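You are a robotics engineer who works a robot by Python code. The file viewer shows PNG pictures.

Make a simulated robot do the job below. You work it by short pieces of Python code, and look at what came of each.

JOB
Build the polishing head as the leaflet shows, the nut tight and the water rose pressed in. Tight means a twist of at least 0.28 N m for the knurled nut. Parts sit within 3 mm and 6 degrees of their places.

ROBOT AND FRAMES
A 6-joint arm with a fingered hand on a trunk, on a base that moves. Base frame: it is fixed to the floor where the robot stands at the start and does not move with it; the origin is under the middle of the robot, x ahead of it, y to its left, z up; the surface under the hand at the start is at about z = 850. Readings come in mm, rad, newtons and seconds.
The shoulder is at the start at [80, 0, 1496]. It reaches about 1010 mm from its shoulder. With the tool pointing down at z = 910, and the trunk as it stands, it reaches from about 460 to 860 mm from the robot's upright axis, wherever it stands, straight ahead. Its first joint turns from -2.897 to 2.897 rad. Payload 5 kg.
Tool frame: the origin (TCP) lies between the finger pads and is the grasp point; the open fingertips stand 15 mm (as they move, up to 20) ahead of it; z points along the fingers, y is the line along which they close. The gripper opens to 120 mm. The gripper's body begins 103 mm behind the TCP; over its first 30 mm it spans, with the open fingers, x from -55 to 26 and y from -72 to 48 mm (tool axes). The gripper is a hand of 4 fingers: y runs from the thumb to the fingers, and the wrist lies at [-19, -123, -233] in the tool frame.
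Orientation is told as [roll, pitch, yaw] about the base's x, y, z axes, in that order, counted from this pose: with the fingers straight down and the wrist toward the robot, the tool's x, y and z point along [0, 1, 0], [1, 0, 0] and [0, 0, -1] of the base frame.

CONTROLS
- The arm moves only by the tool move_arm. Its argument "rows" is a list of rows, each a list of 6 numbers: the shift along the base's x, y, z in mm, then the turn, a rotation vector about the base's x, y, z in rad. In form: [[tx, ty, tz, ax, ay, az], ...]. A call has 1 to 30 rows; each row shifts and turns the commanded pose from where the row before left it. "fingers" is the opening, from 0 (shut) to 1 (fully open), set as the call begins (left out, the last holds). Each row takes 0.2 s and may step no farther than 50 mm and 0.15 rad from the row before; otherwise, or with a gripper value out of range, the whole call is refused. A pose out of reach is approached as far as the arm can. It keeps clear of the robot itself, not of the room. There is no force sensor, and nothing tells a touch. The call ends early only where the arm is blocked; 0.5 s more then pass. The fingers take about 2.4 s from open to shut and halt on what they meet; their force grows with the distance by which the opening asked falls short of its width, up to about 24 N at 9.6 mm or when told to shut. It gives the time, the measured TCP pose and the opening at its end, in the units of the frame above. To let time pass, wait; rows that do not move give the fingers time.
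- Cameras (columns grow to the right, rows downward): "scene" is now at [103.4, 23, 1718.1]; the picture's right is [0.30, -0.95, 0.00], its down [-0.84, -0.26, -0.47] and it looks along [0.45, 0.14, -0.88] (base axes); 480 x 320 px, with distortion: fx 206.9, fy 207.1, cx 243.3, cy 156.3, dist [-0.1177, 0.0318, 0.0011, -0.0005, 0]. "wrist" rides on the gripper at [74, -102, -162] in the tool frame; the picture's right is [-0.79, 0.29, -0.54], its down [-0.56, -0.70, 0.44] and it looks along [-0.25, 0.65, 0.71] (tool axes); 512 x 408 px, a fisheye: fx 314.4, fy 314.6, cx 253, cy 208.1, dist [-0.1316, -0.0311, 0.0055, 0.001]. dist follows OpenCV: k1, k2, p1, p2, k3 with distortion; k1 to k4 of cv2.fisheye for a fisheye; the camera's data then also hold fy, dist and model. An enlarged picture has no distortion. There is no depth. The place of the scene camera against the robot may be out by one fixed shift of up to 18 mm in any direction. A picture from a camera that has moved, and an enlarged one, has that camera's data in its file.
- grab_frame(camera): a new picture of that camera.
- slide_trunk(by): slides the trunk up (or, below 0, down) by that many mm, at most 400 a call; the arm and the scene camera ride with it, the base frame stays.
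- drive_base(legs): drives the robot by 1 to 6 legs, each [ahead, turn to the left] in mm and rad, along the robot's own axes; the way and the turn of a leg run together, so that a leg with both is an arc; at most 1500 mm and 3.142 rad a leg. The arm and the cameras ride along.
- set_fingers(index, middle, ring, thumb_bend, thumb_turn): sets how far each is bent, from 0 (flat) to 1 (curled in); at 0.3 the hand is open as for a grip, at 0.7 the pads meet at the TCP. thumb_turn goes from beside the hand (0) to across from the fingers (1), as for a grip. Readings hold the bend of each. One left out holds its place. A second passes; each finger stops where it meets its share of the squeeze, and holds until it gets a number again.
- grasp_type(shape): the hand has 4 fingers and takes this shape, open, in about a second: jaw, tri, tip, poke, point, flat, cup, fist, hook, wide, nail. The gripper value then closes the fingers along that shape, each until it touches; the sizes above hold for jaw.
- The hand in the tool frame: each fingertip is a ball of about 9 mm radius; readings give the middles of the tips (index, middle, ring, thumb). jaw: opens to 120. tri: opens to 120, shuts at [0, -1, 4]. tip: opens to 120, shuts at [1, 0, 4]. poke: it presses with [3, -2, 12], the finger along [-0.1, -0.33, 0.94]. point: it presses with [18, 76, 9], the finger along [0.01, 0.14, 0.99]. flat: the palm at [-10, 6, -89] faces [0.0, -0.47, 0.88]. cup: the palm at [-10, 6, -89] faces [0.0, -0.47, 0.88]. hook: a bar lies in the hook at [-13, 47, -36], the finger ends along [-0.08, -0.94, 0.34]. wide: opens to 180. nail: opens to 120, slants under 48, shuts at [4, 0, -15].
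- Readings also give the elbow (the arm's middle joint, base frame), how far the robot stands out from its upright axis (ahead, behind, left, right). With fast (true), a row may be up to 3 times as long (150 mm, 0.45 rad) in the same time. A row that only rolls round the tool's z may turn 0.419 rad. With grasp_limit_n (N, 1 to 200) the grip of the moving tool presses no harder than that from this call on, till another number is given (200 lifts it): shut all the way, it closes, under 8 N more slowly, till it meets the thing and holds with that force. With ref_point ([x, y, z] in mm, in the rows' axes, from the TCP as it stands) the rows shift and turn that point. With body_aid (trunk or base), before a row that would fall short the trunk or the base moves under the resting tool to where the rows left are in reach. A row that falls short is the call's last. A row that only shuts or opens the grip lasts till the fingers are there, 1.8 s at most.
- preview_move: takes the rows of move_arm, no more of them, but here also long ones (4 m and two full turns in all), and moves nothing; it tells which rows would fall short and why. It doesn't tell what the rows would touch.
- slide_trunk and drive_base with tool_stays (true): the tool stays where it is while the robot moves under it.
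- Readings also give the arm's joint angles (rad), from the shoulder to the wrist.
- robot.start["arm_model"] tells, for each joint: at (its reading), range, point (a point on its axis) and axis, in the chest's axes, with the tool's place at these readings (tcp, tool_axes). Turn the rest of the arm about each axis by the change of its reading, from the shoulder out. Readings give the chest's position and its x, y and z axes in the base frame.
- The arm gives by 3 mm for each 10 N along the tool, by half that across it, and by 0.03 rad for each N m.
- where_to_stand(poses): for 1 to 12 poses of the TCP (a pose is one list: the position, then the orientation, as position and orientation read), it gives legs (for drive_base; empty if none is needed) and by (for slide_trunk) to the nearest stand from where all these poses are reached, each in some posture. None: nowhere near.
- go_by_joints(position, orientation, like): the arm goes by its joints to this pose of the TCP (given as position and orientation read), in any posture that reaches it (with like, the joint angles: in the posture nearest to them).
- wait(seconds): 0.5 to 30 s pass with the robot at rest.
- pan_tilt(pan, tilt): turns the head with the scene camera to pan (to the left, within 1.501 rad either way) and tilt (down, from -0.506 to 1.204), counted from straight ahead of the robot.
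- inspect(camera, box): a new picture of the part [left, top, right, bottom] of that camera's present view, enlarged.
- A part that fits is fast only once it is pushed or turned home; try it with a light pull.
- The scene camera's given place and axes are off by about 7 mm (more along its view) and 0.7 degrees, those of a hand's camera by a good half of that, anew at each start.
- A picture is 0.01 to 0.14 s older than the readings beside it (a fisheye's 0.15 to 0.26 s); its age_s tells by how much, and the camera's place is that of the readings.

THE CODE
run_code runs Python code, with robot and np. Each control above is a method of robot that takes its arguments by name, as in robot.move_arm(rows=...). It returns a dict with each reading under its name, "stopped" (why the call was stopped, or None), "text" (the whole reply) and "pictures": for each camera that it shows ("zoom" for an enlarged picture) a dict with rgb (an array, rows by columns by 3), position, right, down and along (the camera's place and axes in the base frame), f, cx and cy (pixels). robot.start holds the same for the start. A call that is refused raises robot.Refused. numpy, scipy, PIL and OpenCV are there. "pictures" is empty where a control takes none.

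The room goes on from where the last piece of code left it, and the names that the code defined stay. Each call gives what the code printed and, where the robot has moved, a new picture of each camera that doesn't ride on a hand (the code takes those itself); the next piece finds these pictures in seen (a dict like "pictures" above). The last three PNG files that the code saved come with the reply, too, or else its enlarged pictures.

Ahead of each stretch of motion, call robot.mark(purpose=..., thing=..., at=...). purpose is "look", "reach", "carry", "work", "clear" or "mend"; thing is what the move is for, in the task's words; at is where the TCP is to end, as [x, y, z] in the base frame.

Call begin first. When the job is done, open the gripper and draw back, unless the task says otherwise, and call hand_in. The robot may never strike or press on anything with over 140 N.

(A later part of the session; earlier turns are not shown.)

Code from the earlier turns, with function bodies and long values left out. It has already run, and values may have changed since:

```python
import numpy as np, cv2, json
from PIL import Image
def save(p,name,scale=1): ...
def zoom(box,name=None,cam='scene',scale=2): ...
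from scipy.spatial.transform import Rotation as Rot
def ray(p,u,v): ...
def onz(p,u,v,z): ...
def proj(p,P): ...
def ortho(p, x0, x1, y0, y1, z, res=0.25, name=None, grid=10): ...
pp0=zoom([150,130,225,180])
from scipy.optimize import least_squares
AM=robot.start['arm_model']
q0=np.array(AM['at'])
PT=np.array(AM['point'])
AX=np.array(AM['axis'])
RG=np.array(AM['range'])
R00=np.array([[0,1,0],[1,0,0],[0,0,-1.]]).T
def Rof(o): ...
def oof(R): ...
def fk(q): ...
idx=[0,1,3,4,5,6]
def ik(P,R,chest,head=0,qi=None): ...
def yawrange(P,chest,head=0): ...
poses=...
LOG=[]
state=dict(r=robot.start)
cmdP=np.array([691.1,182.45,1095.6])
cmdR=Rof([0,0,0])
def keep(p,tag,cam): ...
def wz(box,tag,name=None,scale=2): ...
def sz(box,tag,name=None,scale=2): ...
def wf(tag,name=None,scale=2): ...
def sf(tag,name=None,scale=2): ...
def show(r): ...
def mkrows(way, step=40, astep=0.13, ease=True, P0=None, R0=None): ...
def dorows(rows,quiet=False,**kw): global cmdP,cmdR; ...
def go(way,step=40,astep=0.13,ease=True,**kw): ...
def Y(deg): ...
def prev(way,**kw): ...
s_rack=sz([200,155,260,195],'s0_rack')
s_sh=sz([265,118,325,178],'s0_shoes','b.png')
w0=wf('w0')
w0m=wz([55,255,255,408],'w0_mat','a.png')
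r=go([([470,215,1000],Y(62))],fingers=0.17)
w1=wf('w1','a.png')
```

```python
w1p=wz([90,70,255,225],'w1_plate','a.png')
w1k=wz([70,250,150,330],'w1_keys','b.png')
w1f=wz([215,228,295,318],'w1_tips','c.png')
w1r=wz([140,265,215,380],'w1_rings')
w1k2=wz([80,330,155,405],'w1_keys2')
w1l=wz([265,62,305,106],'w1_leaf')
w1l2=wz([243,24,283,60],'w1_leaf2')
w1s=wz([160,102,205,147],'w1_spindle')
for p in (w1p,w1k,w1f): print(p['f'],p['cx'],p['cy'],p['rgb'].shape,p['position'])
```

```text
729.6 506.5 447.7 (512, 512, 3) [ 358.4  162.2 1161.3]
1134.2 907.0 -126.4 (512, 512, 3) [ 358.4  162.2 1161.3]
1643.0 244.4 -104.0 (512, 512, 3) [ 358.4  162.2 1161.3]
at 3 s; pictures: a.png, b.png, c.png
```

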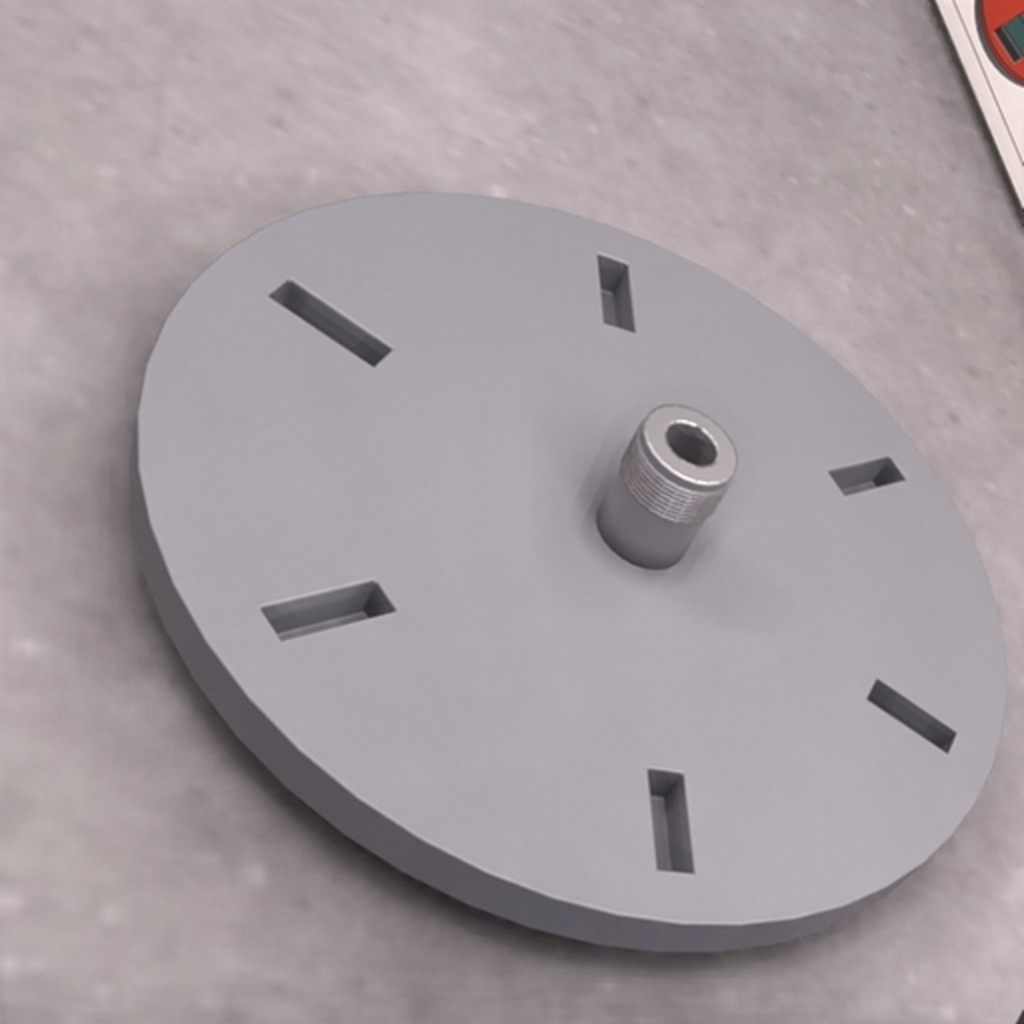

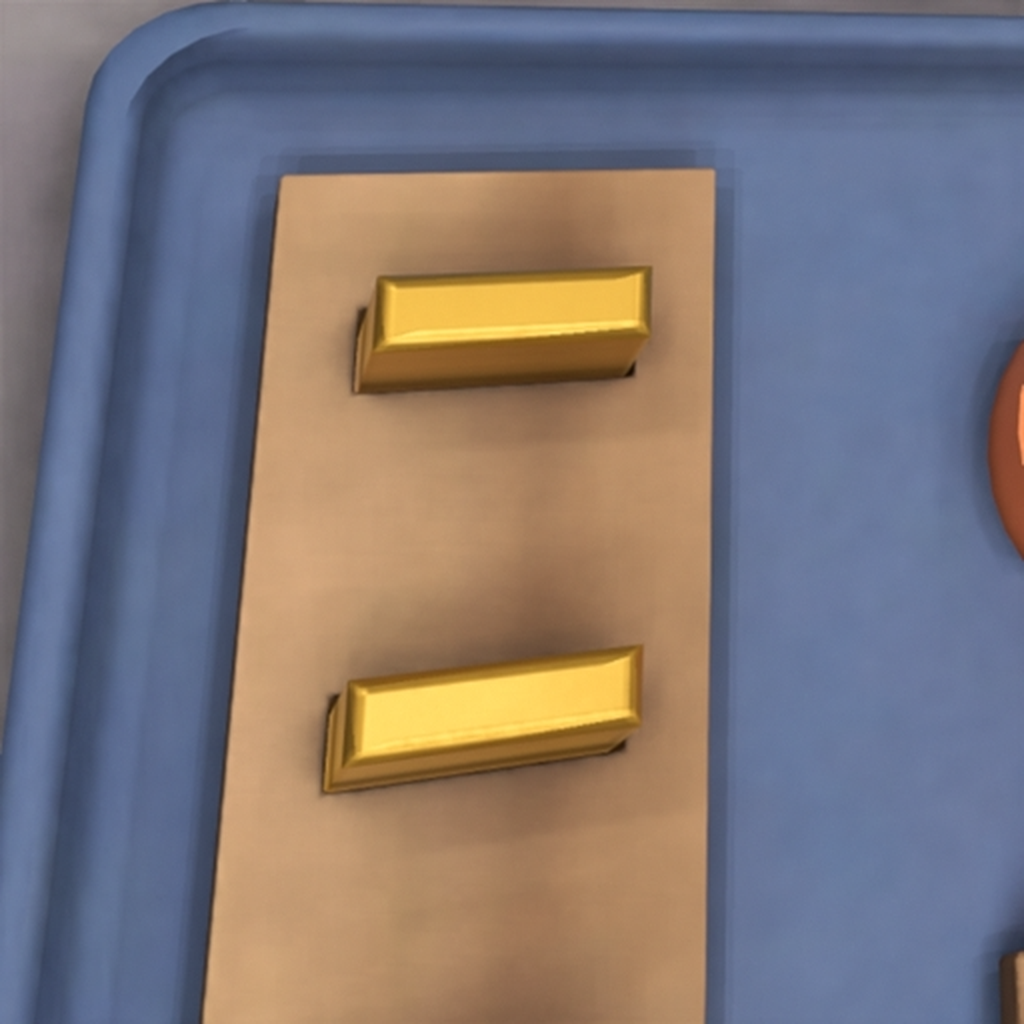

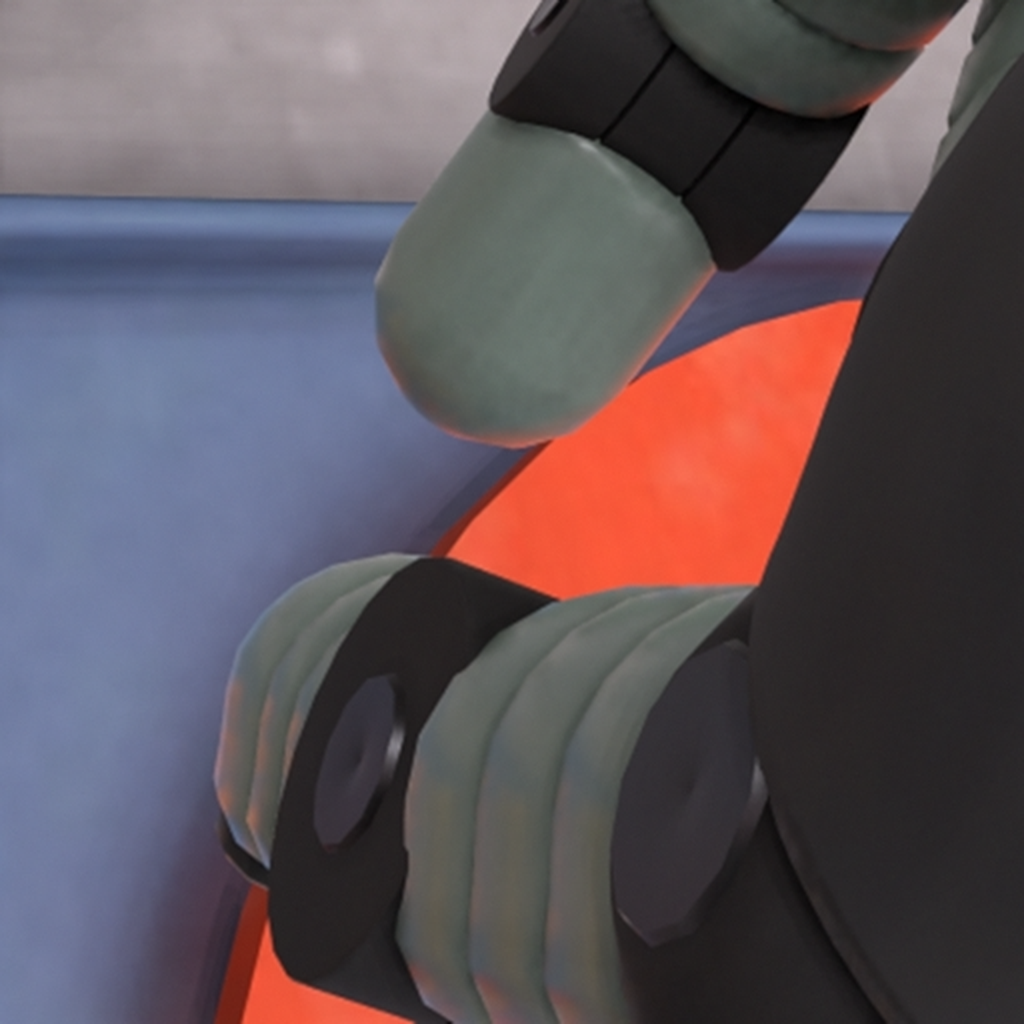

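```python
def u2(x,s=2): return (np.array(x,float)+0.5)/s-0.5
sl=[[(269,296),(289,280),(394,349),(375,366)],[(597,255),(628,262),(636,333),(604,325)],[(828,472),(891,457),(905,478),(843,495)],[(877,680),(957,734),(948,753),(866,699)],[(647,769),(684,772),(695,874),(657,871)],[(260,608),(377,580),(397,610),(281,640)]]
for z in (860,865,870):
    C=np.array([np.mean([onz(w1p,*u2(c),z) for c in s],0) for s in sl]); m=C.mean(0)
    print(z,m,np.linalg.norm(C-m,axis=1),np.degrees(np.arctan2(C[:,1]-m[1],C[:,0]-m[0])))
print([onz(w1p,*u2(c),865) for c in sl[4]])
for z in (870,880):
    print([onz(w1k,*u2(c),z) for c in [(378,277),(652,267),(649,332),(373,350)]])
print([onz(w1k,*u2(c),860) for c in [(281,176),(714,169),(354,393),(634,376)]])
# fingertip prediction in the wrist picture
def toolR(p): return Rof(p['ori'])
for i in (0,3):
    P=w1f['tcp']+toolR(w1f)@w1f['tips'][i]
    print(i,proj(w1f,P)*2, 2*9*w1f['f']/((P-w1f['position'])@w1f['along']))
for p in (w0,w1):
    R=toolR(p); print(R.T@(p['position']-p['tcp']),np.round(R.T@np.array([p['right'],p['down'],p['along']]).T,4).T.tolist())
save(w1l,'a.png'); save(w1s,'b.png'); save(w1r,'c.png')
```

```text
860 [468.72 447.6  860.  ] [91.36 91.4  91.53 91.45 91.63 91.3 ] [ 155.05   95.08   35.19  -25.05  -84.94 -145.03]
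865 [466.89 442.86 865.  ] [89.84 89.89 90.01 89.93 90.11 89.78] [ 155.05   95.08   35.19  -25.05  -84.94 -145.03]
870 [465.05 438.12 870.  ] [88.33 88.37 88.49 88.41 88.59 88.27] [ 155.05   95.08   35.19  -25.05  -84.94 -145.03]
[array([468.71, 366.73, 865.  ]), array([478.41, 368.27, 865.  ]), array([480.95, 339.25, 865.  ]), array([471.26, 338.15, 865.  ])]
[array([367.89, 243.05, 870.  ]), array([395.07, 245.43, 870.  ]), array([395.59, 237.82, 870.  ]), array([368.64, 235.03, 870.  ])]
[array([367.56, 240.28, 880.  ]), array([393.81, 242.57, 880.  ]), array([394.32, 235.22, 880.  ]), array([368.28, 232.53, 880.  ])]
[array([357.06, 256.98, 860.  ]), array([401.97, 260.98, 860.  ]), array([367.9 , 232.72, 860.  ]), array([395.84, 235.17, 860.  ])]
0 [[495.89 267.83]] 137.13084218448014
3 [[339.71 802.88]] 155.76754654287606
[  73.34 -101.74 -160.98] [[-0.7904, 0.2894, -0.5399], [-0.5588, -0.7017, 0.442], [-0.2509, 0.651, 0.7164]]
[  73.61 -100.31 -162.4 ] [[-0.7898, 0.2877, -0.5418], [-0.559, -0.7014, 0.4425], [-0.2526, 0.6522, 0.7146]]
at 3 s; pictures: a.png, b.png, c.png
```

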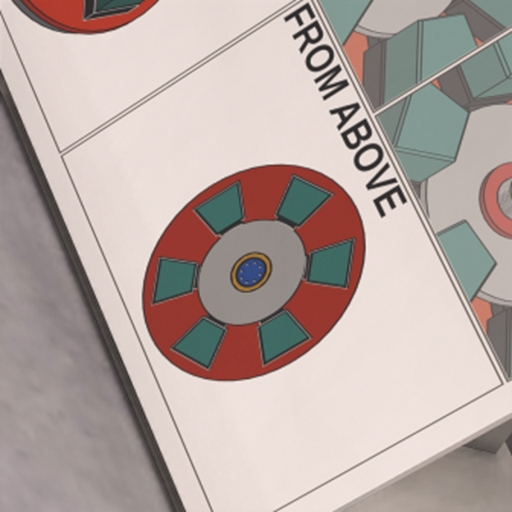

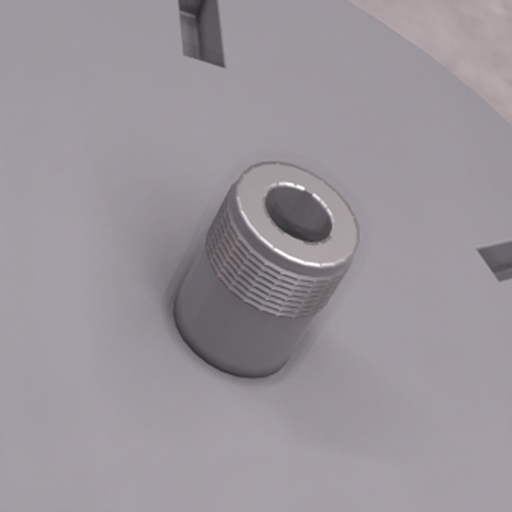

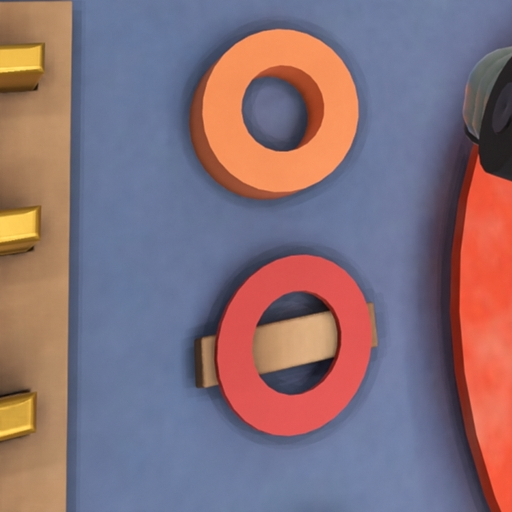

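```python
r=go([([381.5,238,925],Y(95))])
w2=wf('w2','a.png')
w2k=wz([190,235,290,335],'w2_keys','b.png')
```

```text
t 5.0 stopped None pos [381.0, 238.1, 924.8] ori [-0.002, -0.001, 1.66] gap 19.9
  cmd [381.5 238.  925. ] [0.   0.   1.66] err [-0.5  0.1 -0.2] [ 1. -2.  2.] tips [[1.3, 18.6, 5.3], [-11.0, -3.9, -55.1], [-32.7, -7.8, -64.6], [-0.3, -20.3, 2.2]] chest [0.5, 1.1, 1495.8]
at 5 s; pictures: scene, a.png, b.png
```

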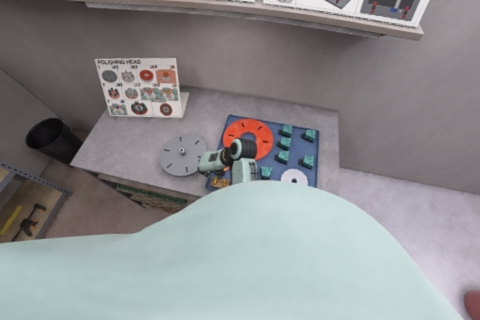

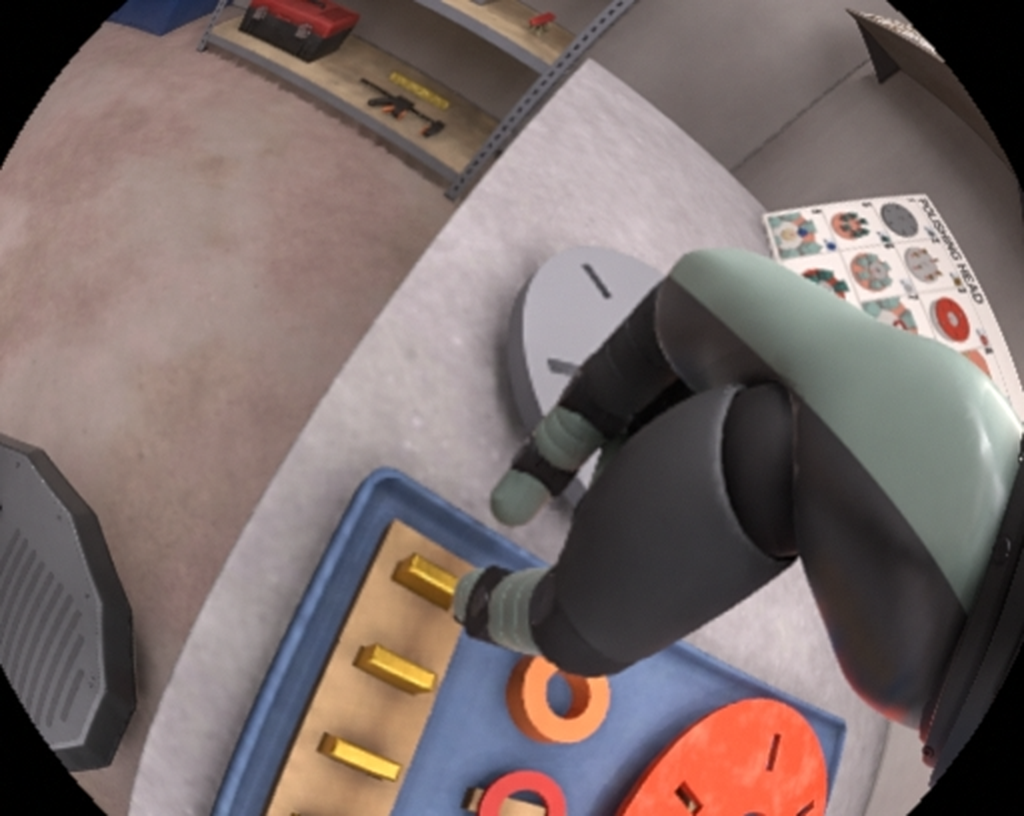

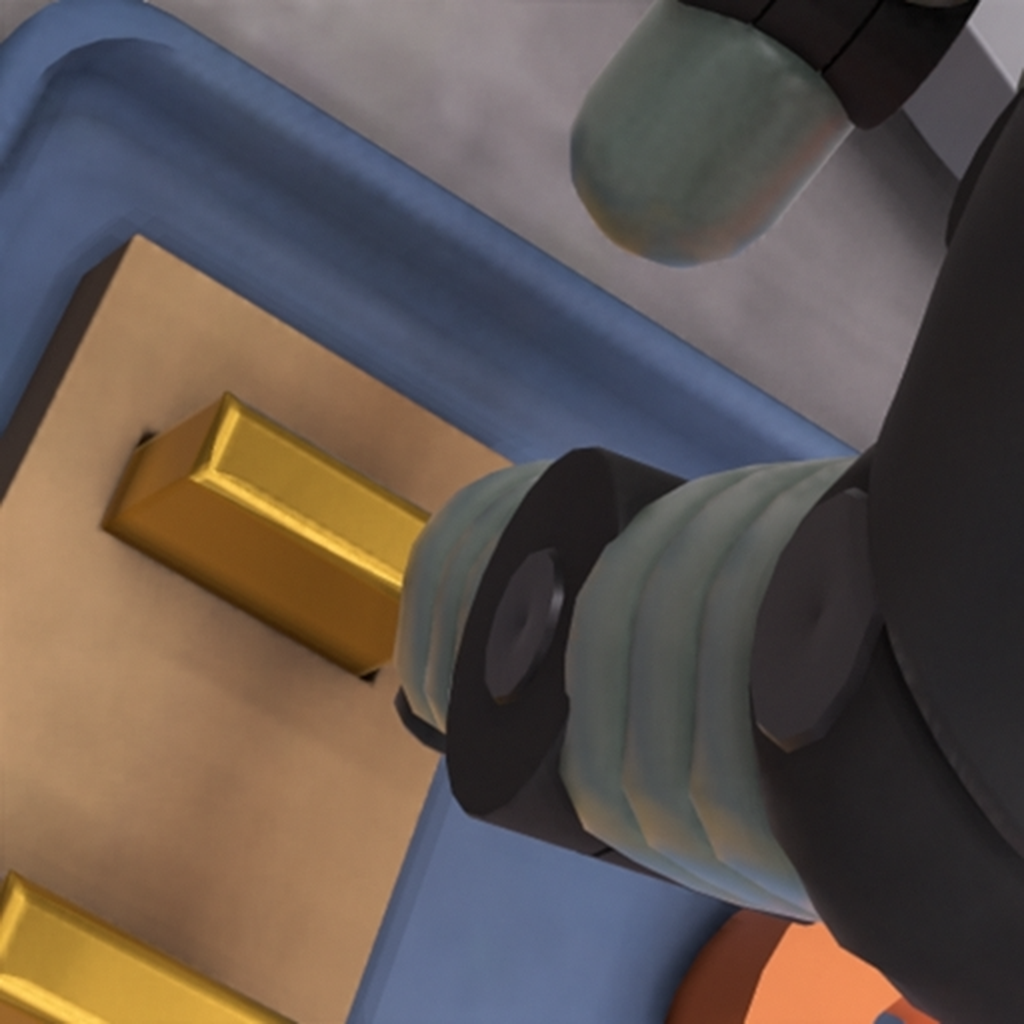

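```python
w2p=wz([250,120,335,205],'w2_plate')
w2k2=wz([150,310,230,400],'w2_keys2')
w2r=wz([240,320,315,405],'w2_rings')
w2m=wz([320,340,425,408],'w2_mat')
s2m=sz([215,112,280,166],'s2_mat')
from scipy.ndimage import map_coordinates, gaussian_filter
PAR={}; PRI={}
def par(n,v,s):
    PAR[n]=float(v); PRI[n]=(float(v),float(s))
def camR(p): return np.array([p['right'],p['down'],p['along']],float).T
def orth(M):
    U,_,V=np.linalg.svd(M); return U@V
def update_mount():
    global MT,MR
    seen_={}
    for p in LOG:
        if p['cam']=='wrist': seen_[p['t']]=p
    MT=np.mean([toolR(p).T@(p['position']-p['tcp']) for p in seen_.values()],0)
    MR=orth(np.mean([toolR(p).T@camR(p) for p in seen_.values()],0))
update_mount()
def rv(v): return cv2.Rodrigues(np.array(v,float))[0]
def stopname(p): return 's%.1f'%p['t']
def tool0(p):
    if 'T0' not in p:
        R1=toolR(p)
        if p['cam']=='wrist':
            R2=orth(camR(p))@MR.T; R=orth(R1+R2); P=(p['tcp']+p['position']-R@MT)/2
        else: R=R1; P=p['tcp']
        p['T0']=(P,R)
    return p['T0']
def toolpose(p,X=None):
    X=PAR if X is None else X
    P,R=tool0(p); s=stopname(p)
    if s+'x' in X:
        P=P+np.array([X[s+'x'],X[s+'y'],X[s+'z']]); R=rv([X[s+'a'],X[s+'b'],X[s+'c']])@R
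    return P,R
MT0=np.array([73.7,-101.5,-161.8]); MR0=MR.copy()
def campose(p,X=None):
    X=PAR if X is None else X
    if p['cam']=='wrist':
        P,R=toolpose(p,X)
        return P+R@(MT0+np.array([X['wx'],X['wy'],X['wz']])), R@MR0@rv([X['wa'],X['wb'],X['wc']])
    return np.array(p['position'])+np.array([X['sx'],X['sy'],X['sz']]), rv([X['sa'],X['sb'],X['sc']])@orth(camR(p))
def cal(p):
    P,R=campose(p); q=dict(p); q['position']=P; q['right'],q['down'],q['along']=R.T
    return q
def pj(p,Q,X=None,cp=None):
    P,R=campose(p,X) if cp is None else cp
    c=(np.atleast_2d(Q)-P)@R
    return np.stack([p['cx']+p['f']*c[:,0]/c[:,2],p['cy']+p['f']*c[:,1]/c[:,2]],1)
for n in 'xyz': par('w'+n,0,3); par('s'+n,0,10)
for n in 'abc': par('w'+n,0,0.006); par('s'+n,0,0.01)
def addstop(p):
    s=stopname(p)
    if p['cam']=='wrist' and s+'x' not in PAR:
        for n in 'xyz': par(s+n,0,0.4)
        for n in 'abc': par(s+n,0,0.001)
def rect(c,phi,L,W,z):
    u=np.array([np.cos(phi),np.sin(phi)]); v=np.array([-u[1],u[0]]); c=np.array(c)
    return np.array([np.r_[c+a*L/2*u+b*W/2*v,z] for a,b in ((1,1),(-1,1),(-1,-1),(1,-1))])
def loop(Pn): return np.stack([Pn,np.roll(Pn,-1,0)],1)
def circ(x,y,z,r,n=24):
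    a=np.arange(n)*2*np.pi/n; h=np.pi/n*0.5
    c=np.stack([x+r*np.cos(a),y+r*np.sin(a),np.full(n,z)],1); t=np.stack([-np.sin(a),np.cos(a),0*a],1)*min(r*h,2.0)
    return np.stack([c-t,c+t],1)
def slots(x,y,z,phi,rs,L,W):
    return np.concatenate([loop(rect([x+rs*np.cos(phi+k*np.pi/3),y+rs*np.sin(phi+k*np.pi/3)],phi+k*np.pi/3,L,W,z)) for k in range(6)])
OBJ={}
for n,v,s in (('px',466.9,20),('py',442.9,20),('pz',865,20),('pphi',np.radians(35),0.1),('rs',90,5),('sL',28.5,3),('sW',9.5,3),('pR',116,10)): par(n,v,s)
OBJ['pslots']=lambda X: slots(X['px'],X['py'],X['pz'],X['pphi'],X['rs'],X['sL'],X['sW'])
OBJ['prim']=lambda X: circ(X['px'],X['py'],X['pz'],X['pR'],36)
OBS={}   # key -> dict(pic,obj,seg,t,uv,w)
PTS=[]   # (pic, fn, uv, sigma)
def grad_img(p):
    if 'sm' not in p: p['sm']=np.stack([gaussian_filter(p['rgb'][...,c].astype(np.float32),0.7) for c in range(3)],-1)
    return p['sm']
def measure(p,obj,w=3,thr=4,segs=None,mask=None,sig=0.4):
    addstop(p)
    S=OBJ[obj](PAR); im=grad_img(p); H,W=im.shape[:2]; out=[]
    A=pj(p,S[:,0]); B=pj(p,S[:,1]); ds=np.arange(-w-1,w+1.01,0.25)
    for k in (range(len(S)) if segs is None else segs):
        d=B[k]-A[k]; l=np.linalg.norm(d)
        if l<1e-3: continue
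        d/=l; n=np.array([-d[1],d[0]]); m=int(np.clip(l/7,1,4))
        for t in 0.15+0.7*(np.arange(m)+0.5)/m:
            c=pj(p,S[k,0]+t*(S[k,1]-S[k,0]))[0]
            if not(w+3<c[0]<W-w-3 and w+3<c[1]<H-w-3): continue
            if mask is not None and not mask[int(c[1]),int(c[0])]: continue
            h=max(0.5,min(l*0.3/m,4)); ts=np.linspace(-h,h,5)
            G=c+ds[:,None,None]*n+ts[None,:,None]*d
            pr=np.stack([map_coordinates(im[...,ch],[G[...,1],G[...,0]],order=1).mean(1) for ch in range(3)],1)
            g=np.linalg.norm(pr[8:]-pr[:-8],axis=1)/2; x=ds[4:-4]
            i=np.argmax(g*np.exp(-0.5*(x/(1.3*w))**2))
            while 0<i<len(g)-1 and max(g[i-1],g[i+1])>g[i]: i+=1 if g[i+1]>g[i-1] else -1
            if g[i]<thr or i==0 or i==len(g)-1: continue
            lo=max(0,i-4); hi=min(len(g),i+5); ww=np.clip(g[lo:hi]-0.75*g[i],0,None)
            out.append((k,t,*(c+n*(ww@x[lo:hi])/ww.sum())))
    out=np.array(out).reshape(-1,4)
    OBS[(p['i'],obj)]=dict(pic=p,obj=obj,seg=out[:,0].astype(int),t=out[:,1],uv=out[:,2:],sig=sig*max(1,np.sqrt(len(out)/20)))
    return len(out)
def eres(o,X,cache,cps):
    p=o['pic']
    if o['obj'] not in cache: cache[o['obj']]=OBJ[o['obj']](X)
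    if p['i'] not in cps: cps[p['i']]=campose(p,X)
    S=cache[o['obj']][o['seg']]
    A=pj(p,S[:,0],cp=cps[p['i']]); B=pj(p,S[:,1],cp=cps[p['i']]); d=B-A; d/=np.linalg.norm(d,axis=1)[:,None]
    e=o['uv']-A
    return e[:,1]*d[:,0]-e[:,0]*d[:,1]
def solve(free=None,keys=None,pts=None,verbose=True,it=6):
    names=list(PAR) if free is None else list(free)
    obs=[OBS[k] for k in (OBS if keys is None else keys) if len(OBS[k]['seg'])]
    pts=PTS if pts is None else pts
    for p,_,_,_ in pts: addstop(p)
    if free is None: names=list(PAR)
    mu=np.array([PRI[n][0] for n in names]); sg=np.array([PRI[n][1] for n in names])
    def res(x):
        X=dict(PAR); X.update(zip(names,x)); cache={}; cps={}
        r=[eres(o,X,cache,cps) for o in obs]+[(pj(p,f(X),X)[0]-uv) for p,f,uv,s in pts]
        return np.concatenate(r) if r else np.zeros(0)
    sig=np.concatenate([np.full(len(o['seg']),o['sig']) for o in obs]+[np.full(2,s) for _,_,_,s in pts])
    isedge=np.concatenate([np.ones(len(o['seg'])) for o in obs]+[np.zeros(2) for _ in pts])>0
    x=np.array([PAR[n] for n in names])
    for k in range(it):
        r=res(x)
        if k in (0,2) or len(names)<15:
            hs=np.minimum(sg*0.01,0.01)
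            J=np.stack([(res(x+np.eye(len(x))[j]*hs[j])-r)/hs[j] for j in range(len(x))],1)
        c=max(0.7,3.0/(k+1))
        w=np.where(isedge,1/(1+(r/c)**2),1.0)/sig**2
        Hs=J.T@(J*w[:,None])+np.diag(1/sg**2); g=J.T@(w*r)+(x-mu)/sg**2
        x=x-np.linalg.solve(Hs,g)
    PAR.update(zip(names,map(float,x))); global SD
    SD=dict(zip(names,np.sqrt(np.diag(np.linalg.inv(Hs)))))
    if verbose:
        cache={};cps={}
        print(' '.join('%s/%s:%d,%.2f'%(o['pic']['tag'],o['obj'],len(o['seg']),np.median(np.abs(eres(o,PAR,cache,cps)))) for o in obs))
        if pts: print('pts',np.round([pj(p,f(PAR))[0]-uv for p,f,uv,s in pts],1).tolist())
def rep(*ns):
    print('  '.join('%s=%.*f(%.*f)'%(n,4 if PRI[n][1]<0.3 else 2,PAR[n],4 if PRI[n][1]<0.3 else 2,SD.get(n,0)) for n in ns))
def draw(p,objs,name=None,s=2,extra=None):
    im=np.ascontiguousarray(cv2.resize(p['rgb'],None,fx=s,fy=s,interpolation=cv2.INTER_CUBIC))
    f=lambda a:tuple(int(v) for v in np.clip(np.round(((a+0.5)*s-0.5)*16),-1e6,1e6))
    for o in objs:
        S=OBJ[o](PAR) if isinstance(o,str) else o
        for a,b in zip(pj(p,S[:,0]),pj(p,S[:,1])): cv2.line(im,f(a),f(b),(0,255,0),1,cv2.LINE_AA,4)
        if isinstance(o,str) and (p['i'],o) in OBS:
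            for uv in OBS[(p['i'],o)]['uv']: cv2.circle(im,f(uv),24,(255,0,255),-1,cv2.LINE_AA,4)
    if name: Image.fromarray(im).save(name)
    return im
def mosaic(ims,name,cols=2):
    h=max(i.shape[0] for i in ims); w=max(i.shape[1] for i in ims); rows=-(-len(ims)//cols)
    M=np.zeros((rows*h,cols*w,3),np.uint8)
    for k,i in enumerate(ims): M[k//cols*h:k//cols*h+i.shape[0],k%cols*w:k%cols*w+i.shape[1]]=i
    Image.fromarray(M).save(name)
draw(w2p,['pslots','prim'],'a.png'); save(s2m,'b.png',2); save(s_rack,'c.png',2)
```

```text
at 5 s; pictures: a.png, b.png, c.png
```

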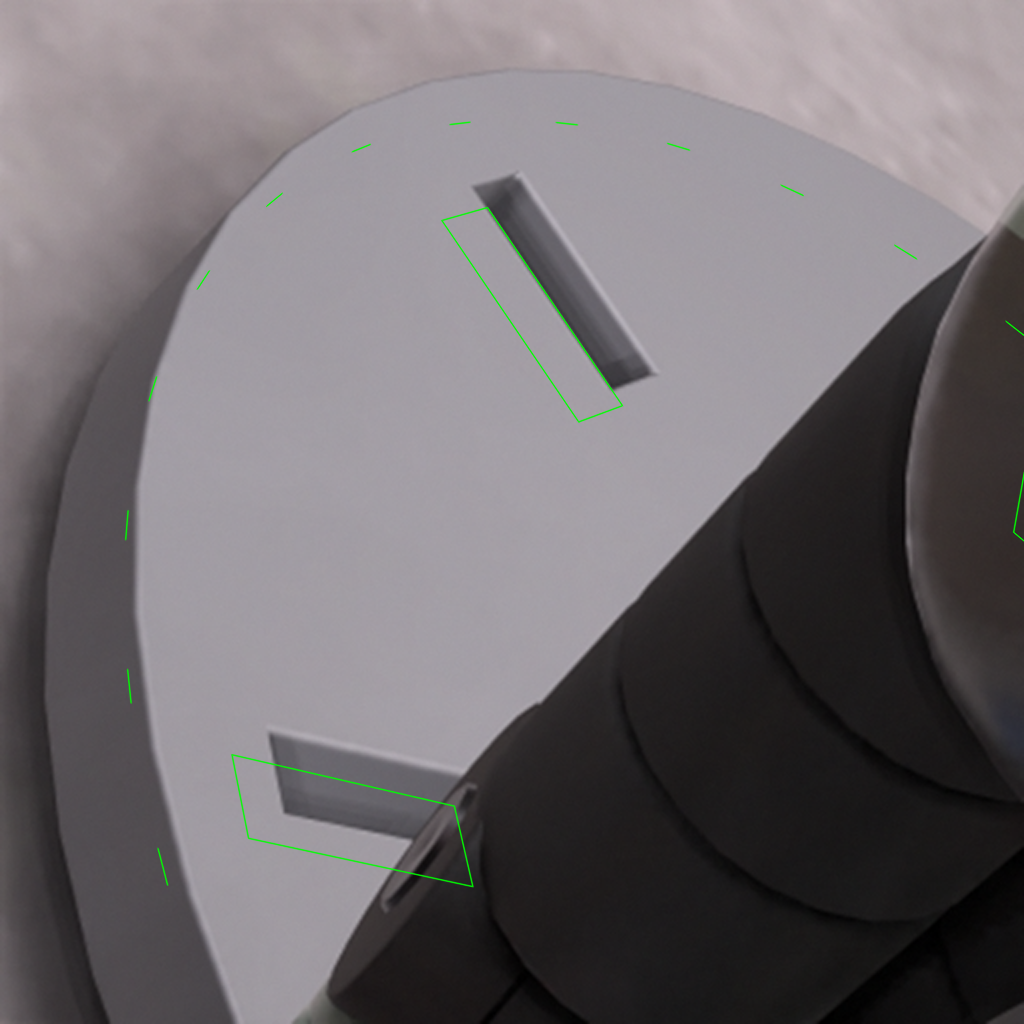

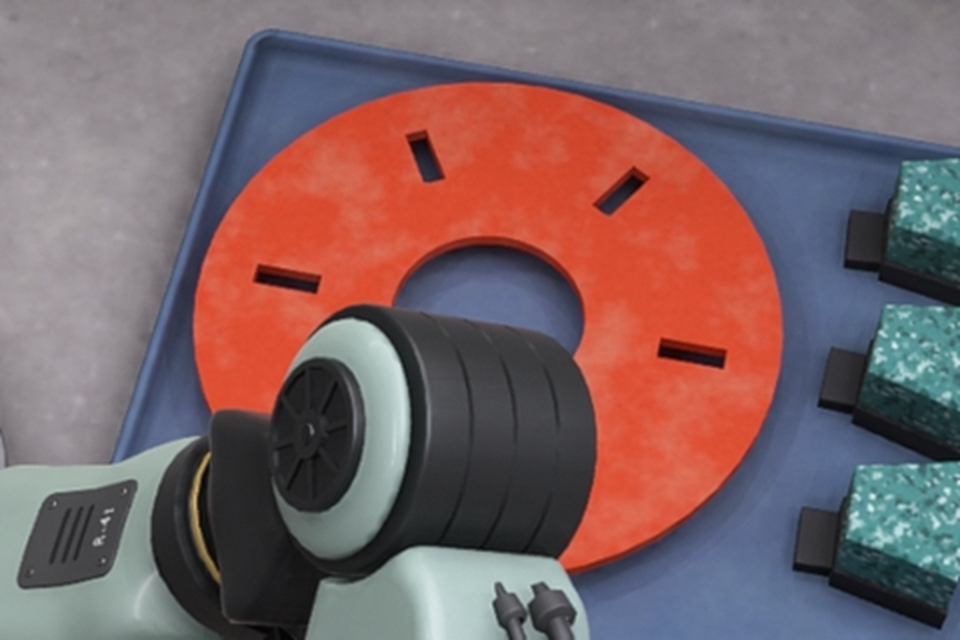

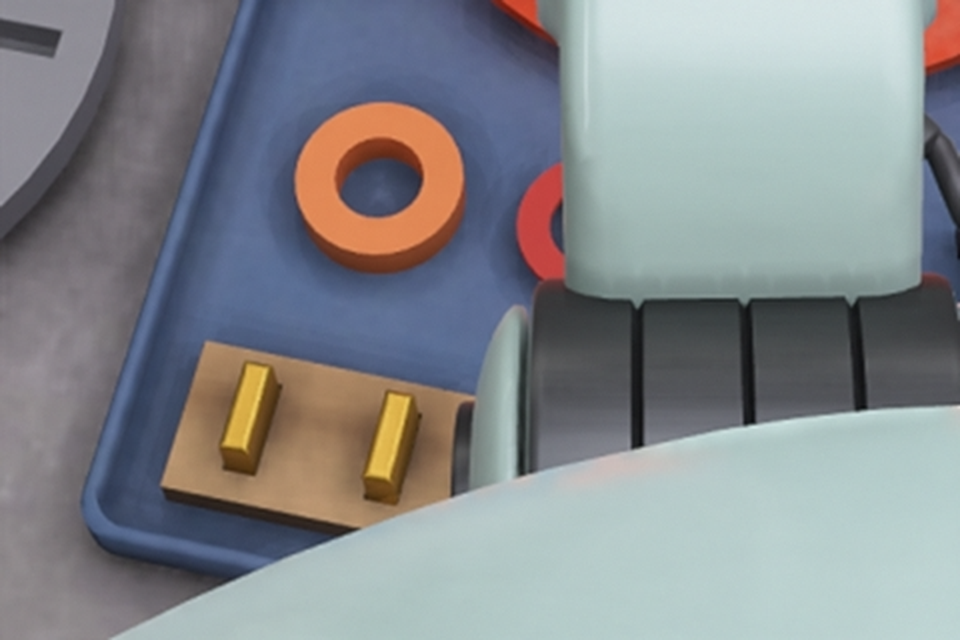

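```python
for n,v,s in (('mx',645,20),('my',170,20),('mz',865,20),('mphi',np.radians(35),0.1),('mL',28.5,3),('mW',9.5,3),('mR',125,10),('mr',40,10)): par(n,v,s)
OBJ['mslots']=lambda X: slots(X['mx'],X['my'],X['mz'],X['mphi'],X['rs'],X['mL'],X['mW'])
OBJ['mrim']=lambda X: circ(X['mx'],X['my'],X['mz'],X['mR'],36)
OBJ['mhole']=lambda X: circ(X['mx'],X['my'],X['mz'],X['mr'],24)
def addquad(p,obj,corners,s=2,sig=1.0):
    addstop(p); c=u2(corners,s); A=pj(p,OBJ[obj](PAR)[:,0]).reshape(-1,4,2)
    k=np.argmin(np.linalg.norm(A.mean(1)-c.mean(0),axis=1)); B=A[k]-A[k].mean(0)+c.mean(0)
    for x in c:
        j=int(np.argmin(np.linalg.norm(B-x,axis=1)))+4*int(k)
        PTS.append((p,lambda X,j=j,obj=obj: OBJ[obj](X)[j,0],x,sig))
def addpt(name,views,init=None,sig=0.7):
    if name+'x' not in PAR:
        for n,v in zip('xyz',init): par(name+n,v,20)
    for p,uv in views:
        addstop(p); PTS.append((p,lambda X,name=name: np.array([X[name+'x'],X[name+'y'],X[name+'z']]),u2(uv),sig))
PTS.clear()
for s in sl: addquad(w1p,'pslots',s)
addquad(w2p,'pslots',[(472,186),(518,173),(658,374),(613,390)])
for s in [[(736,143),(754,142),(759,196),(740,198)],[(907,210),(916,223),(880,255),(870,242)],[(547,271),(611,294),(600,319),(531,295)],[(595,499),(609,518),(532,592),(518,571)],[(761,553),(784,547),(789,630),(766,642)]]: addquad(w0m,'mslots',s)
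for s in [[(405,135),(427,130),(446,178),(424,183)],[(635,167),(651,178),(609,216),(593,205)],[(258,263),(322,275),(317,295),(252,283)],[(659,338),(728,348),(725,368),(657,358)]]: addquad(s2m,'mslots',s)
pp0=keep(pp0,'s0_pp0','scene')
for s in [[(479,123),(508,116),(523,185),(494,192)],[(786,168),(804,185),(738,239),(720,223)],[(782,414),(869,431),(860,457),(772,440)],[(575,591),(605,585),(622,666),(591,674)],[(348,532),(367,550),(292,611),(274,594)],[(243,308),(328,323),(318,350),(232,333)]]: addquad(pp0,'pslots',s,s=2.5)
nq=len(PTS)
addpt('ra',[(w1k,(281,176)),(w2k,(136,235)),(s_rack,(162,486))],[357,257,860])
addpt('rb',[(w1k,(714,169)),(s_rack,(206,341))],[402,261,860])
addpt('rc',[(w1k,(354,393)),(w2k,(102,529))],[368,233,860])
addpt('rd',[(w1k,(634,376)),(w2k,(373,684))],[396,235,860])
addpt('ka',[(w1k,(378,277)),(w2k,(227,392))],[368,240,875],sig=1.5)
solve()
rep('px','py','pz','pphi','rs','sL','sW'); rep('mx','my','mz','mphi','mL','mW'); rep('wx','wy','wz','wa','wb','wc'); rep('sx','sy','sz','sa','sb','sc')
for n in ('ra','rb','rc','rd','ka'): rep(n+'x',n+'y',n+'z')
mosaic([draw(w2m,['mslots','mrim','mhole'],s=1),draw(w2r,['mrim'],s=1),draw(w2k2,['mrim'],s=1),draw(w2p,['pslots','prim'],s=1)],'a.png')
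```

```text
pts [[-0.6, -0.3], [-0.1, -0.8], [-0.5, 0.1], [-0.5, 0.4], [0.3, -0.7], [-0.2, 0.9], [-0.4, 0.1], [0.2, -0.7], [-0.2, -0.2], [-0.3, -0.2], [0.8, 0.7], [0.7, 0.2], [-0.0, -1.0], [0.3, -0.6], [0.5, 0.4], [0.5, -0.2], [0.4, -0.7], [-0.5, 0.3], [-0.6, -0.6], [0.3, -0.9], [-1.1, -0.1], [-0.5, -0.3], [0.0, 0.4], [-0.5, 0.5], [0.9, 0.4], [0.1, 0.6], [-0.8, 0.5], [0.5, 0.4], [0.1, -0.1], [0.5, -0.5], [-0.1, 0.0], [-0.3, 0.5], [-0.2, -1.0], [0.2, -0.6], [0.0, 0.9], [-0.1, 0.2], [-0.5, 0.5], [0.1, 0.3], [-0.8, -0.6], [0.3, 0.3], [0.4, -0.5], [0.2, 0.2], [0.3, 0.2], [0.1, -0.2], [-0.0, 1.5], [-0.2, -0.5], [0.2, -0.3], [0.0, -0.4], [0.4, -0.4], [-0.3, -0.5], [-0.1, 0.3], [0.5, 0.5], [-0.3, -0.5], [0.1, -0.1], [0.1, 0.5], [-0.3, -0.1], [-0.2, 0.3], [-0.0, 0.2], [-0.2, -0.7], [0.1, -0.7], [1.0, 0.0], [-0.3, 1.2], [-0.6, 0.6], [0.0, -0.6], [0.3, -0.2], [-0.1, -0.2], [-0.3, 0.0], [0.0, 0.2], [-0.1, -0.1], [0.3, -0.5], [0.2, 0.0], [-0.2, -0.1], [-0.3, 0.0], [-0.1, 0.1], [-0.1, -0.1], [0.0, -0.2], [0.2, 0.5], [0.2, -0.4], [0.3, -0.0], [0.5, 0.2], [-0.1, -0.1], [-0.2, -0.1], [-0.2, 0.6], [-0.5, -0.0], [0.4, 0.2], [0.1, 0.8], [-0.4, -0.1], [0.2, 0.0], [0.5, 0.6], [-0.3, -0.6], [-0.0, -0.3], [0.0, -0.0], [0.0, 0.0], [0.2, 0.3], [-0.1, -0.3], [-0.2, -0.3], [0.1, 0.3], [0.2, 0.2], [-0.1, -0.2]]
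px=460.30(1.70)  py=422.86(2.38)  pz=882.56(3.21)  pphi=0.6144(0.0044)  rs=84.40(0.48)  sL=26.86(0.21)  sW=8.67(0.17)
mx=631.43(1.07)  my=161.29(1.17)  mz=881.24(3.47)  mphi=0.6118(0.0048)  mL=27.30(0.30)  mW=9.21(0.28)
wx=-2.90(1.34)  wy=-1.04(1.16)  wz=1.36(2.70)  wa=0.0014(0.0030)  wb=-0.0020(0.0029)  wc=0.0007(0.0035)
sx=-0.30(3.90)  sy=-3.37(3.34)  sz=-4.74(4.86)  sa=0.0009(0.0035)  sb=-0.0046(0.0039)  sc=0.0022(0.0044)
rax=357.97(1.32)  ray=250.91(1.73)  raz=868.90(3.45)
rbx=401.44(1.26)  rby=255.42(1.83)  rbz=867.69(4.13)
rcx=368.47(1.21)  rcy=227.49(1.57)  rcz=869.12(3.53)
rdx=395.33(1.14)  rdy=230.05(1.52)  rdz=869.14(3.47)
kax=368.29(1.25)  kay=236.08(1.68)  kaz=883.76(3.53)
at 5 s; pictures: a.png
```

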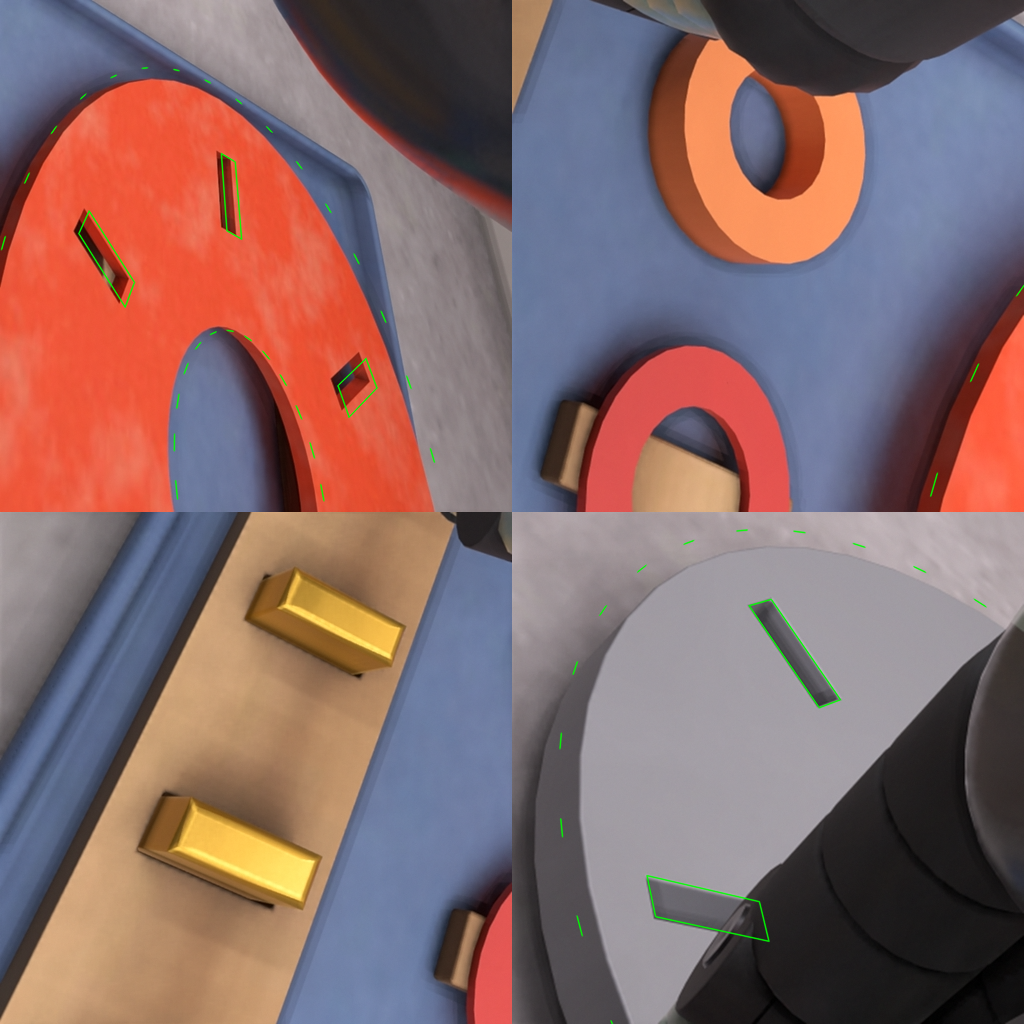

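```python
def setp(n,v): PAR[n]=float(v); PRI[n]=(float(v),PRI[n][1])
setp('pR',110); setp('mR',120); setp('mr',38)
def bp(p,u,v,z,s=1): return onz(cal(p),*u2((u,v),s),z)
print('plate rim',[np.linalg.norm(bp(w1p,u,v,PAR['pz'],2)[:2]-[PAR['px'],PAR['py']]) for u,v in [(420,192),(138,430),(720,924),(1005,670)]])
print('mat rim',[np.linalg.norm(bp(w0m,u,v,PAR['mz'],2)[:2]-[PAR['mx'],PAR['my']]) for u,v in [(770,99),(411,480),(640,748),(664,380),(770,265),(843,350)]])
for z in (872,876,880):
    print(z,'orange',(bp(w1r,201,110,z)+bp(w1r,359,112,z))/2,(bp(w2r,171,125,z)+bp(w2r,353,150,z))/2,'washer',(bp(w1r,216,350,z)+bp(w1r,372,338,z))/2)
# sphere outline fit for the fingertips
def ballring(p,c,r,a0,a1,n=14):
    P,R=campose(p); d=c-P; D=np.linalg.norm(d); d/=D
    e1=R[:,0]-d*(R[:,0]@d); e1/=np.linalg.norm(e1); e2=np.cross(d,e1)
    a=np.radians(np.linspace(a0,a1,n)); rr=r*np.sqrt(1-(r/D)**2)
    q=c-d*r*r/D+rr*(np.cos(a)[:,None]*e1+np.sin(a)[:,None]*e2); t=(-np.sin(a)[:,None]*e1+np.cos(a)[:,None]*e2)*0.5
    return np.stack([q-t,q+t],1)
def tipw(p,i,X=None):
    P,R=toolpose(p,X); return P+R@p['tips'][i]
w2f=wz([215,228,295,318],'w2_tips')
draw(w2f,[ballring(w2f,tipw(w2f,0),9,0,360,30),ballring(w2f,tipw(w2f,3),9,0,360,30)],'a.png')
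```

```text
plate rim [np.float64(111.05537813809275), np.float64(110.69019438581716), np.float64(110.83311445643788), np.float64(110.203632885714)]
mat rim [np.float64(120.08711132721116), np.float64(119.97349685726375), np.float64(119.95863521608638), np.float64(39.32315529795581), np.float64(38.99188234825913), np.float64(39.128212190444025)]
872 orange [461.93 224.47 872.  ] [461.28 224.25 872.  ] washer [466.53 162.55 872.  ]
876 orange [460.52 223.56 876.  ] [458.6  222.46 876.  ] washer [465.05 162.5  876.  ]
880 orange [459.1  222.65 880.  ] [455.92 220.68 880.  ] washer [463.57 162.45 880.  ]
at 5 s; pictures: a.png
```

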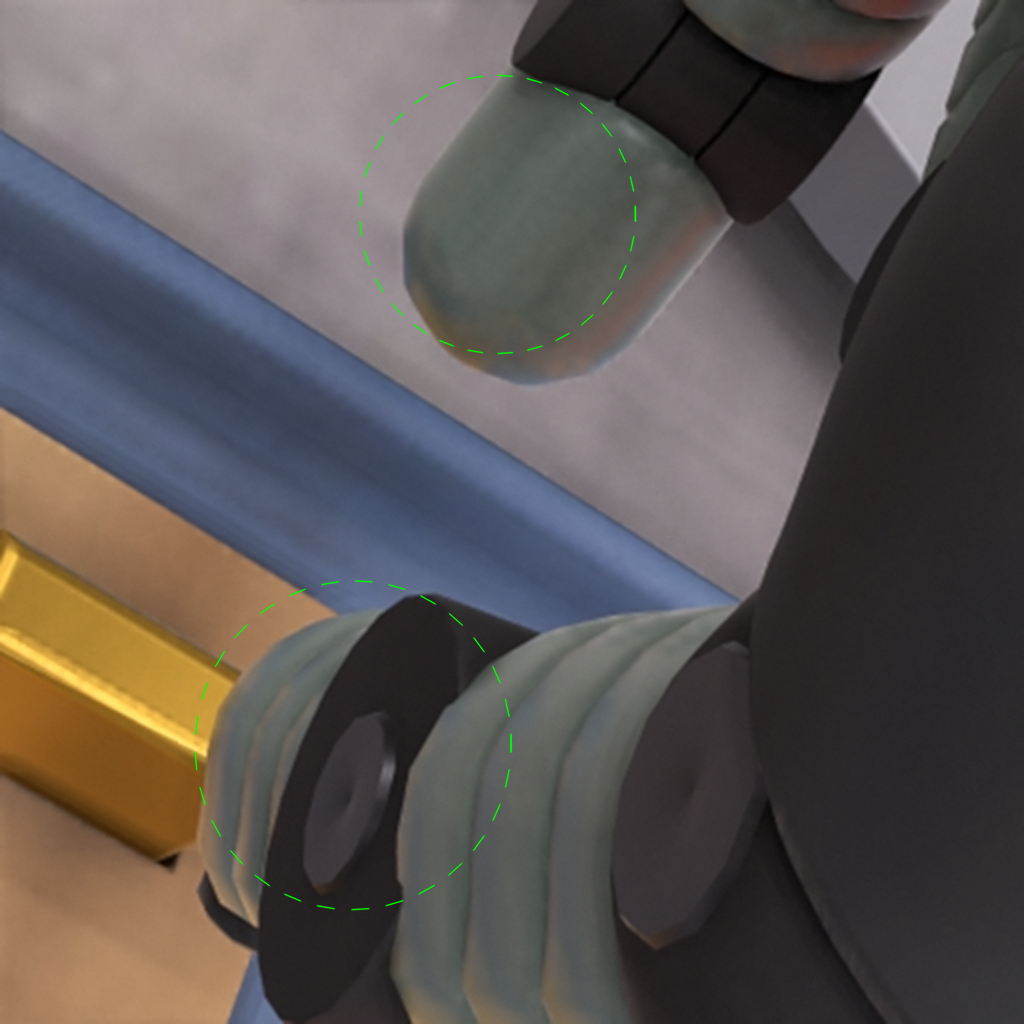

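```python
setp('pR',110.7); setp('mR',120); setp('mr',39.1)
TIPS=[(w2f,lambda X: tipw(w2f,0,X),u2((538,248)),8.0),(w2f,lambda X: tipw(w2f,3,X),u2((360,780)),10.0)]
PT0=list(PTS); PTS[:]=PT0[nq:]+TIPS
for n,v,s in (('ox',462,10),('oy',224.5,10),('oz',871.5,10),('oR',24,3),('or',12.3,3),('ax',466.5,10),('ay',162.5,10),('az',872,10),('aR',22,3),('ar',12.3,3)): par(n,v,s)
OBJ['oout']=lambda X: circ(X['ox'],X['oy'],X['oz'],X['oR'],20); OBJ['oin']=lambda X: circ(X['ox'],X['oy'],X['oz'],X['or'],16)
OBJ['aout']=lambda X: circ(X['ax'],X['ay'],X['az'],X['aR'],20); OBJ['ain']=lambda X: circ(X['ax'],X['ay'],X['az'],X['ar'],16)
def circpts(p,pts,c,r,s=1,sig=1.0):
    # picked points on a horizontal circle
    out=[]
    for uv in pts:
        q=bp(p,uv[0],uv[1],PAR[c+'z'],s); a=np.arctan2(q[1]-PAR[c+'y'],q[0]-PAR[c+'x'])
        out.append(np.linalg.norm(q[:2]-[PAR[c+'x'],PAR[c+'y']]))
    return np.round(out,1)
print(circpts(w1r,[(201,110),(359,112),(280,29),(280,191),(243,110),(324,108)],'o','R'),circpts(w1r,[(216,350),(372,338),(302,254),(285,435),(253,350),(340,338)],'a','R'))
mosaic([draw(w1r,['oout','oin','aout','ain'],s=1),draw(w2r,['oout','oin','aout','ain'],s=1),draw(w0m,['oout','oin','aout','ain','mslots','mrim','mhole'],s=1),draw(s_rack,['oout','oin','aout','ain'],s=1)],'a.png')
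```

```text
[24.  24.3 25.  22.5 12.  12.9] [21.8 21.9 22.4 20.9 12.1 12.3]
at 5 s; pictures: a.png
```

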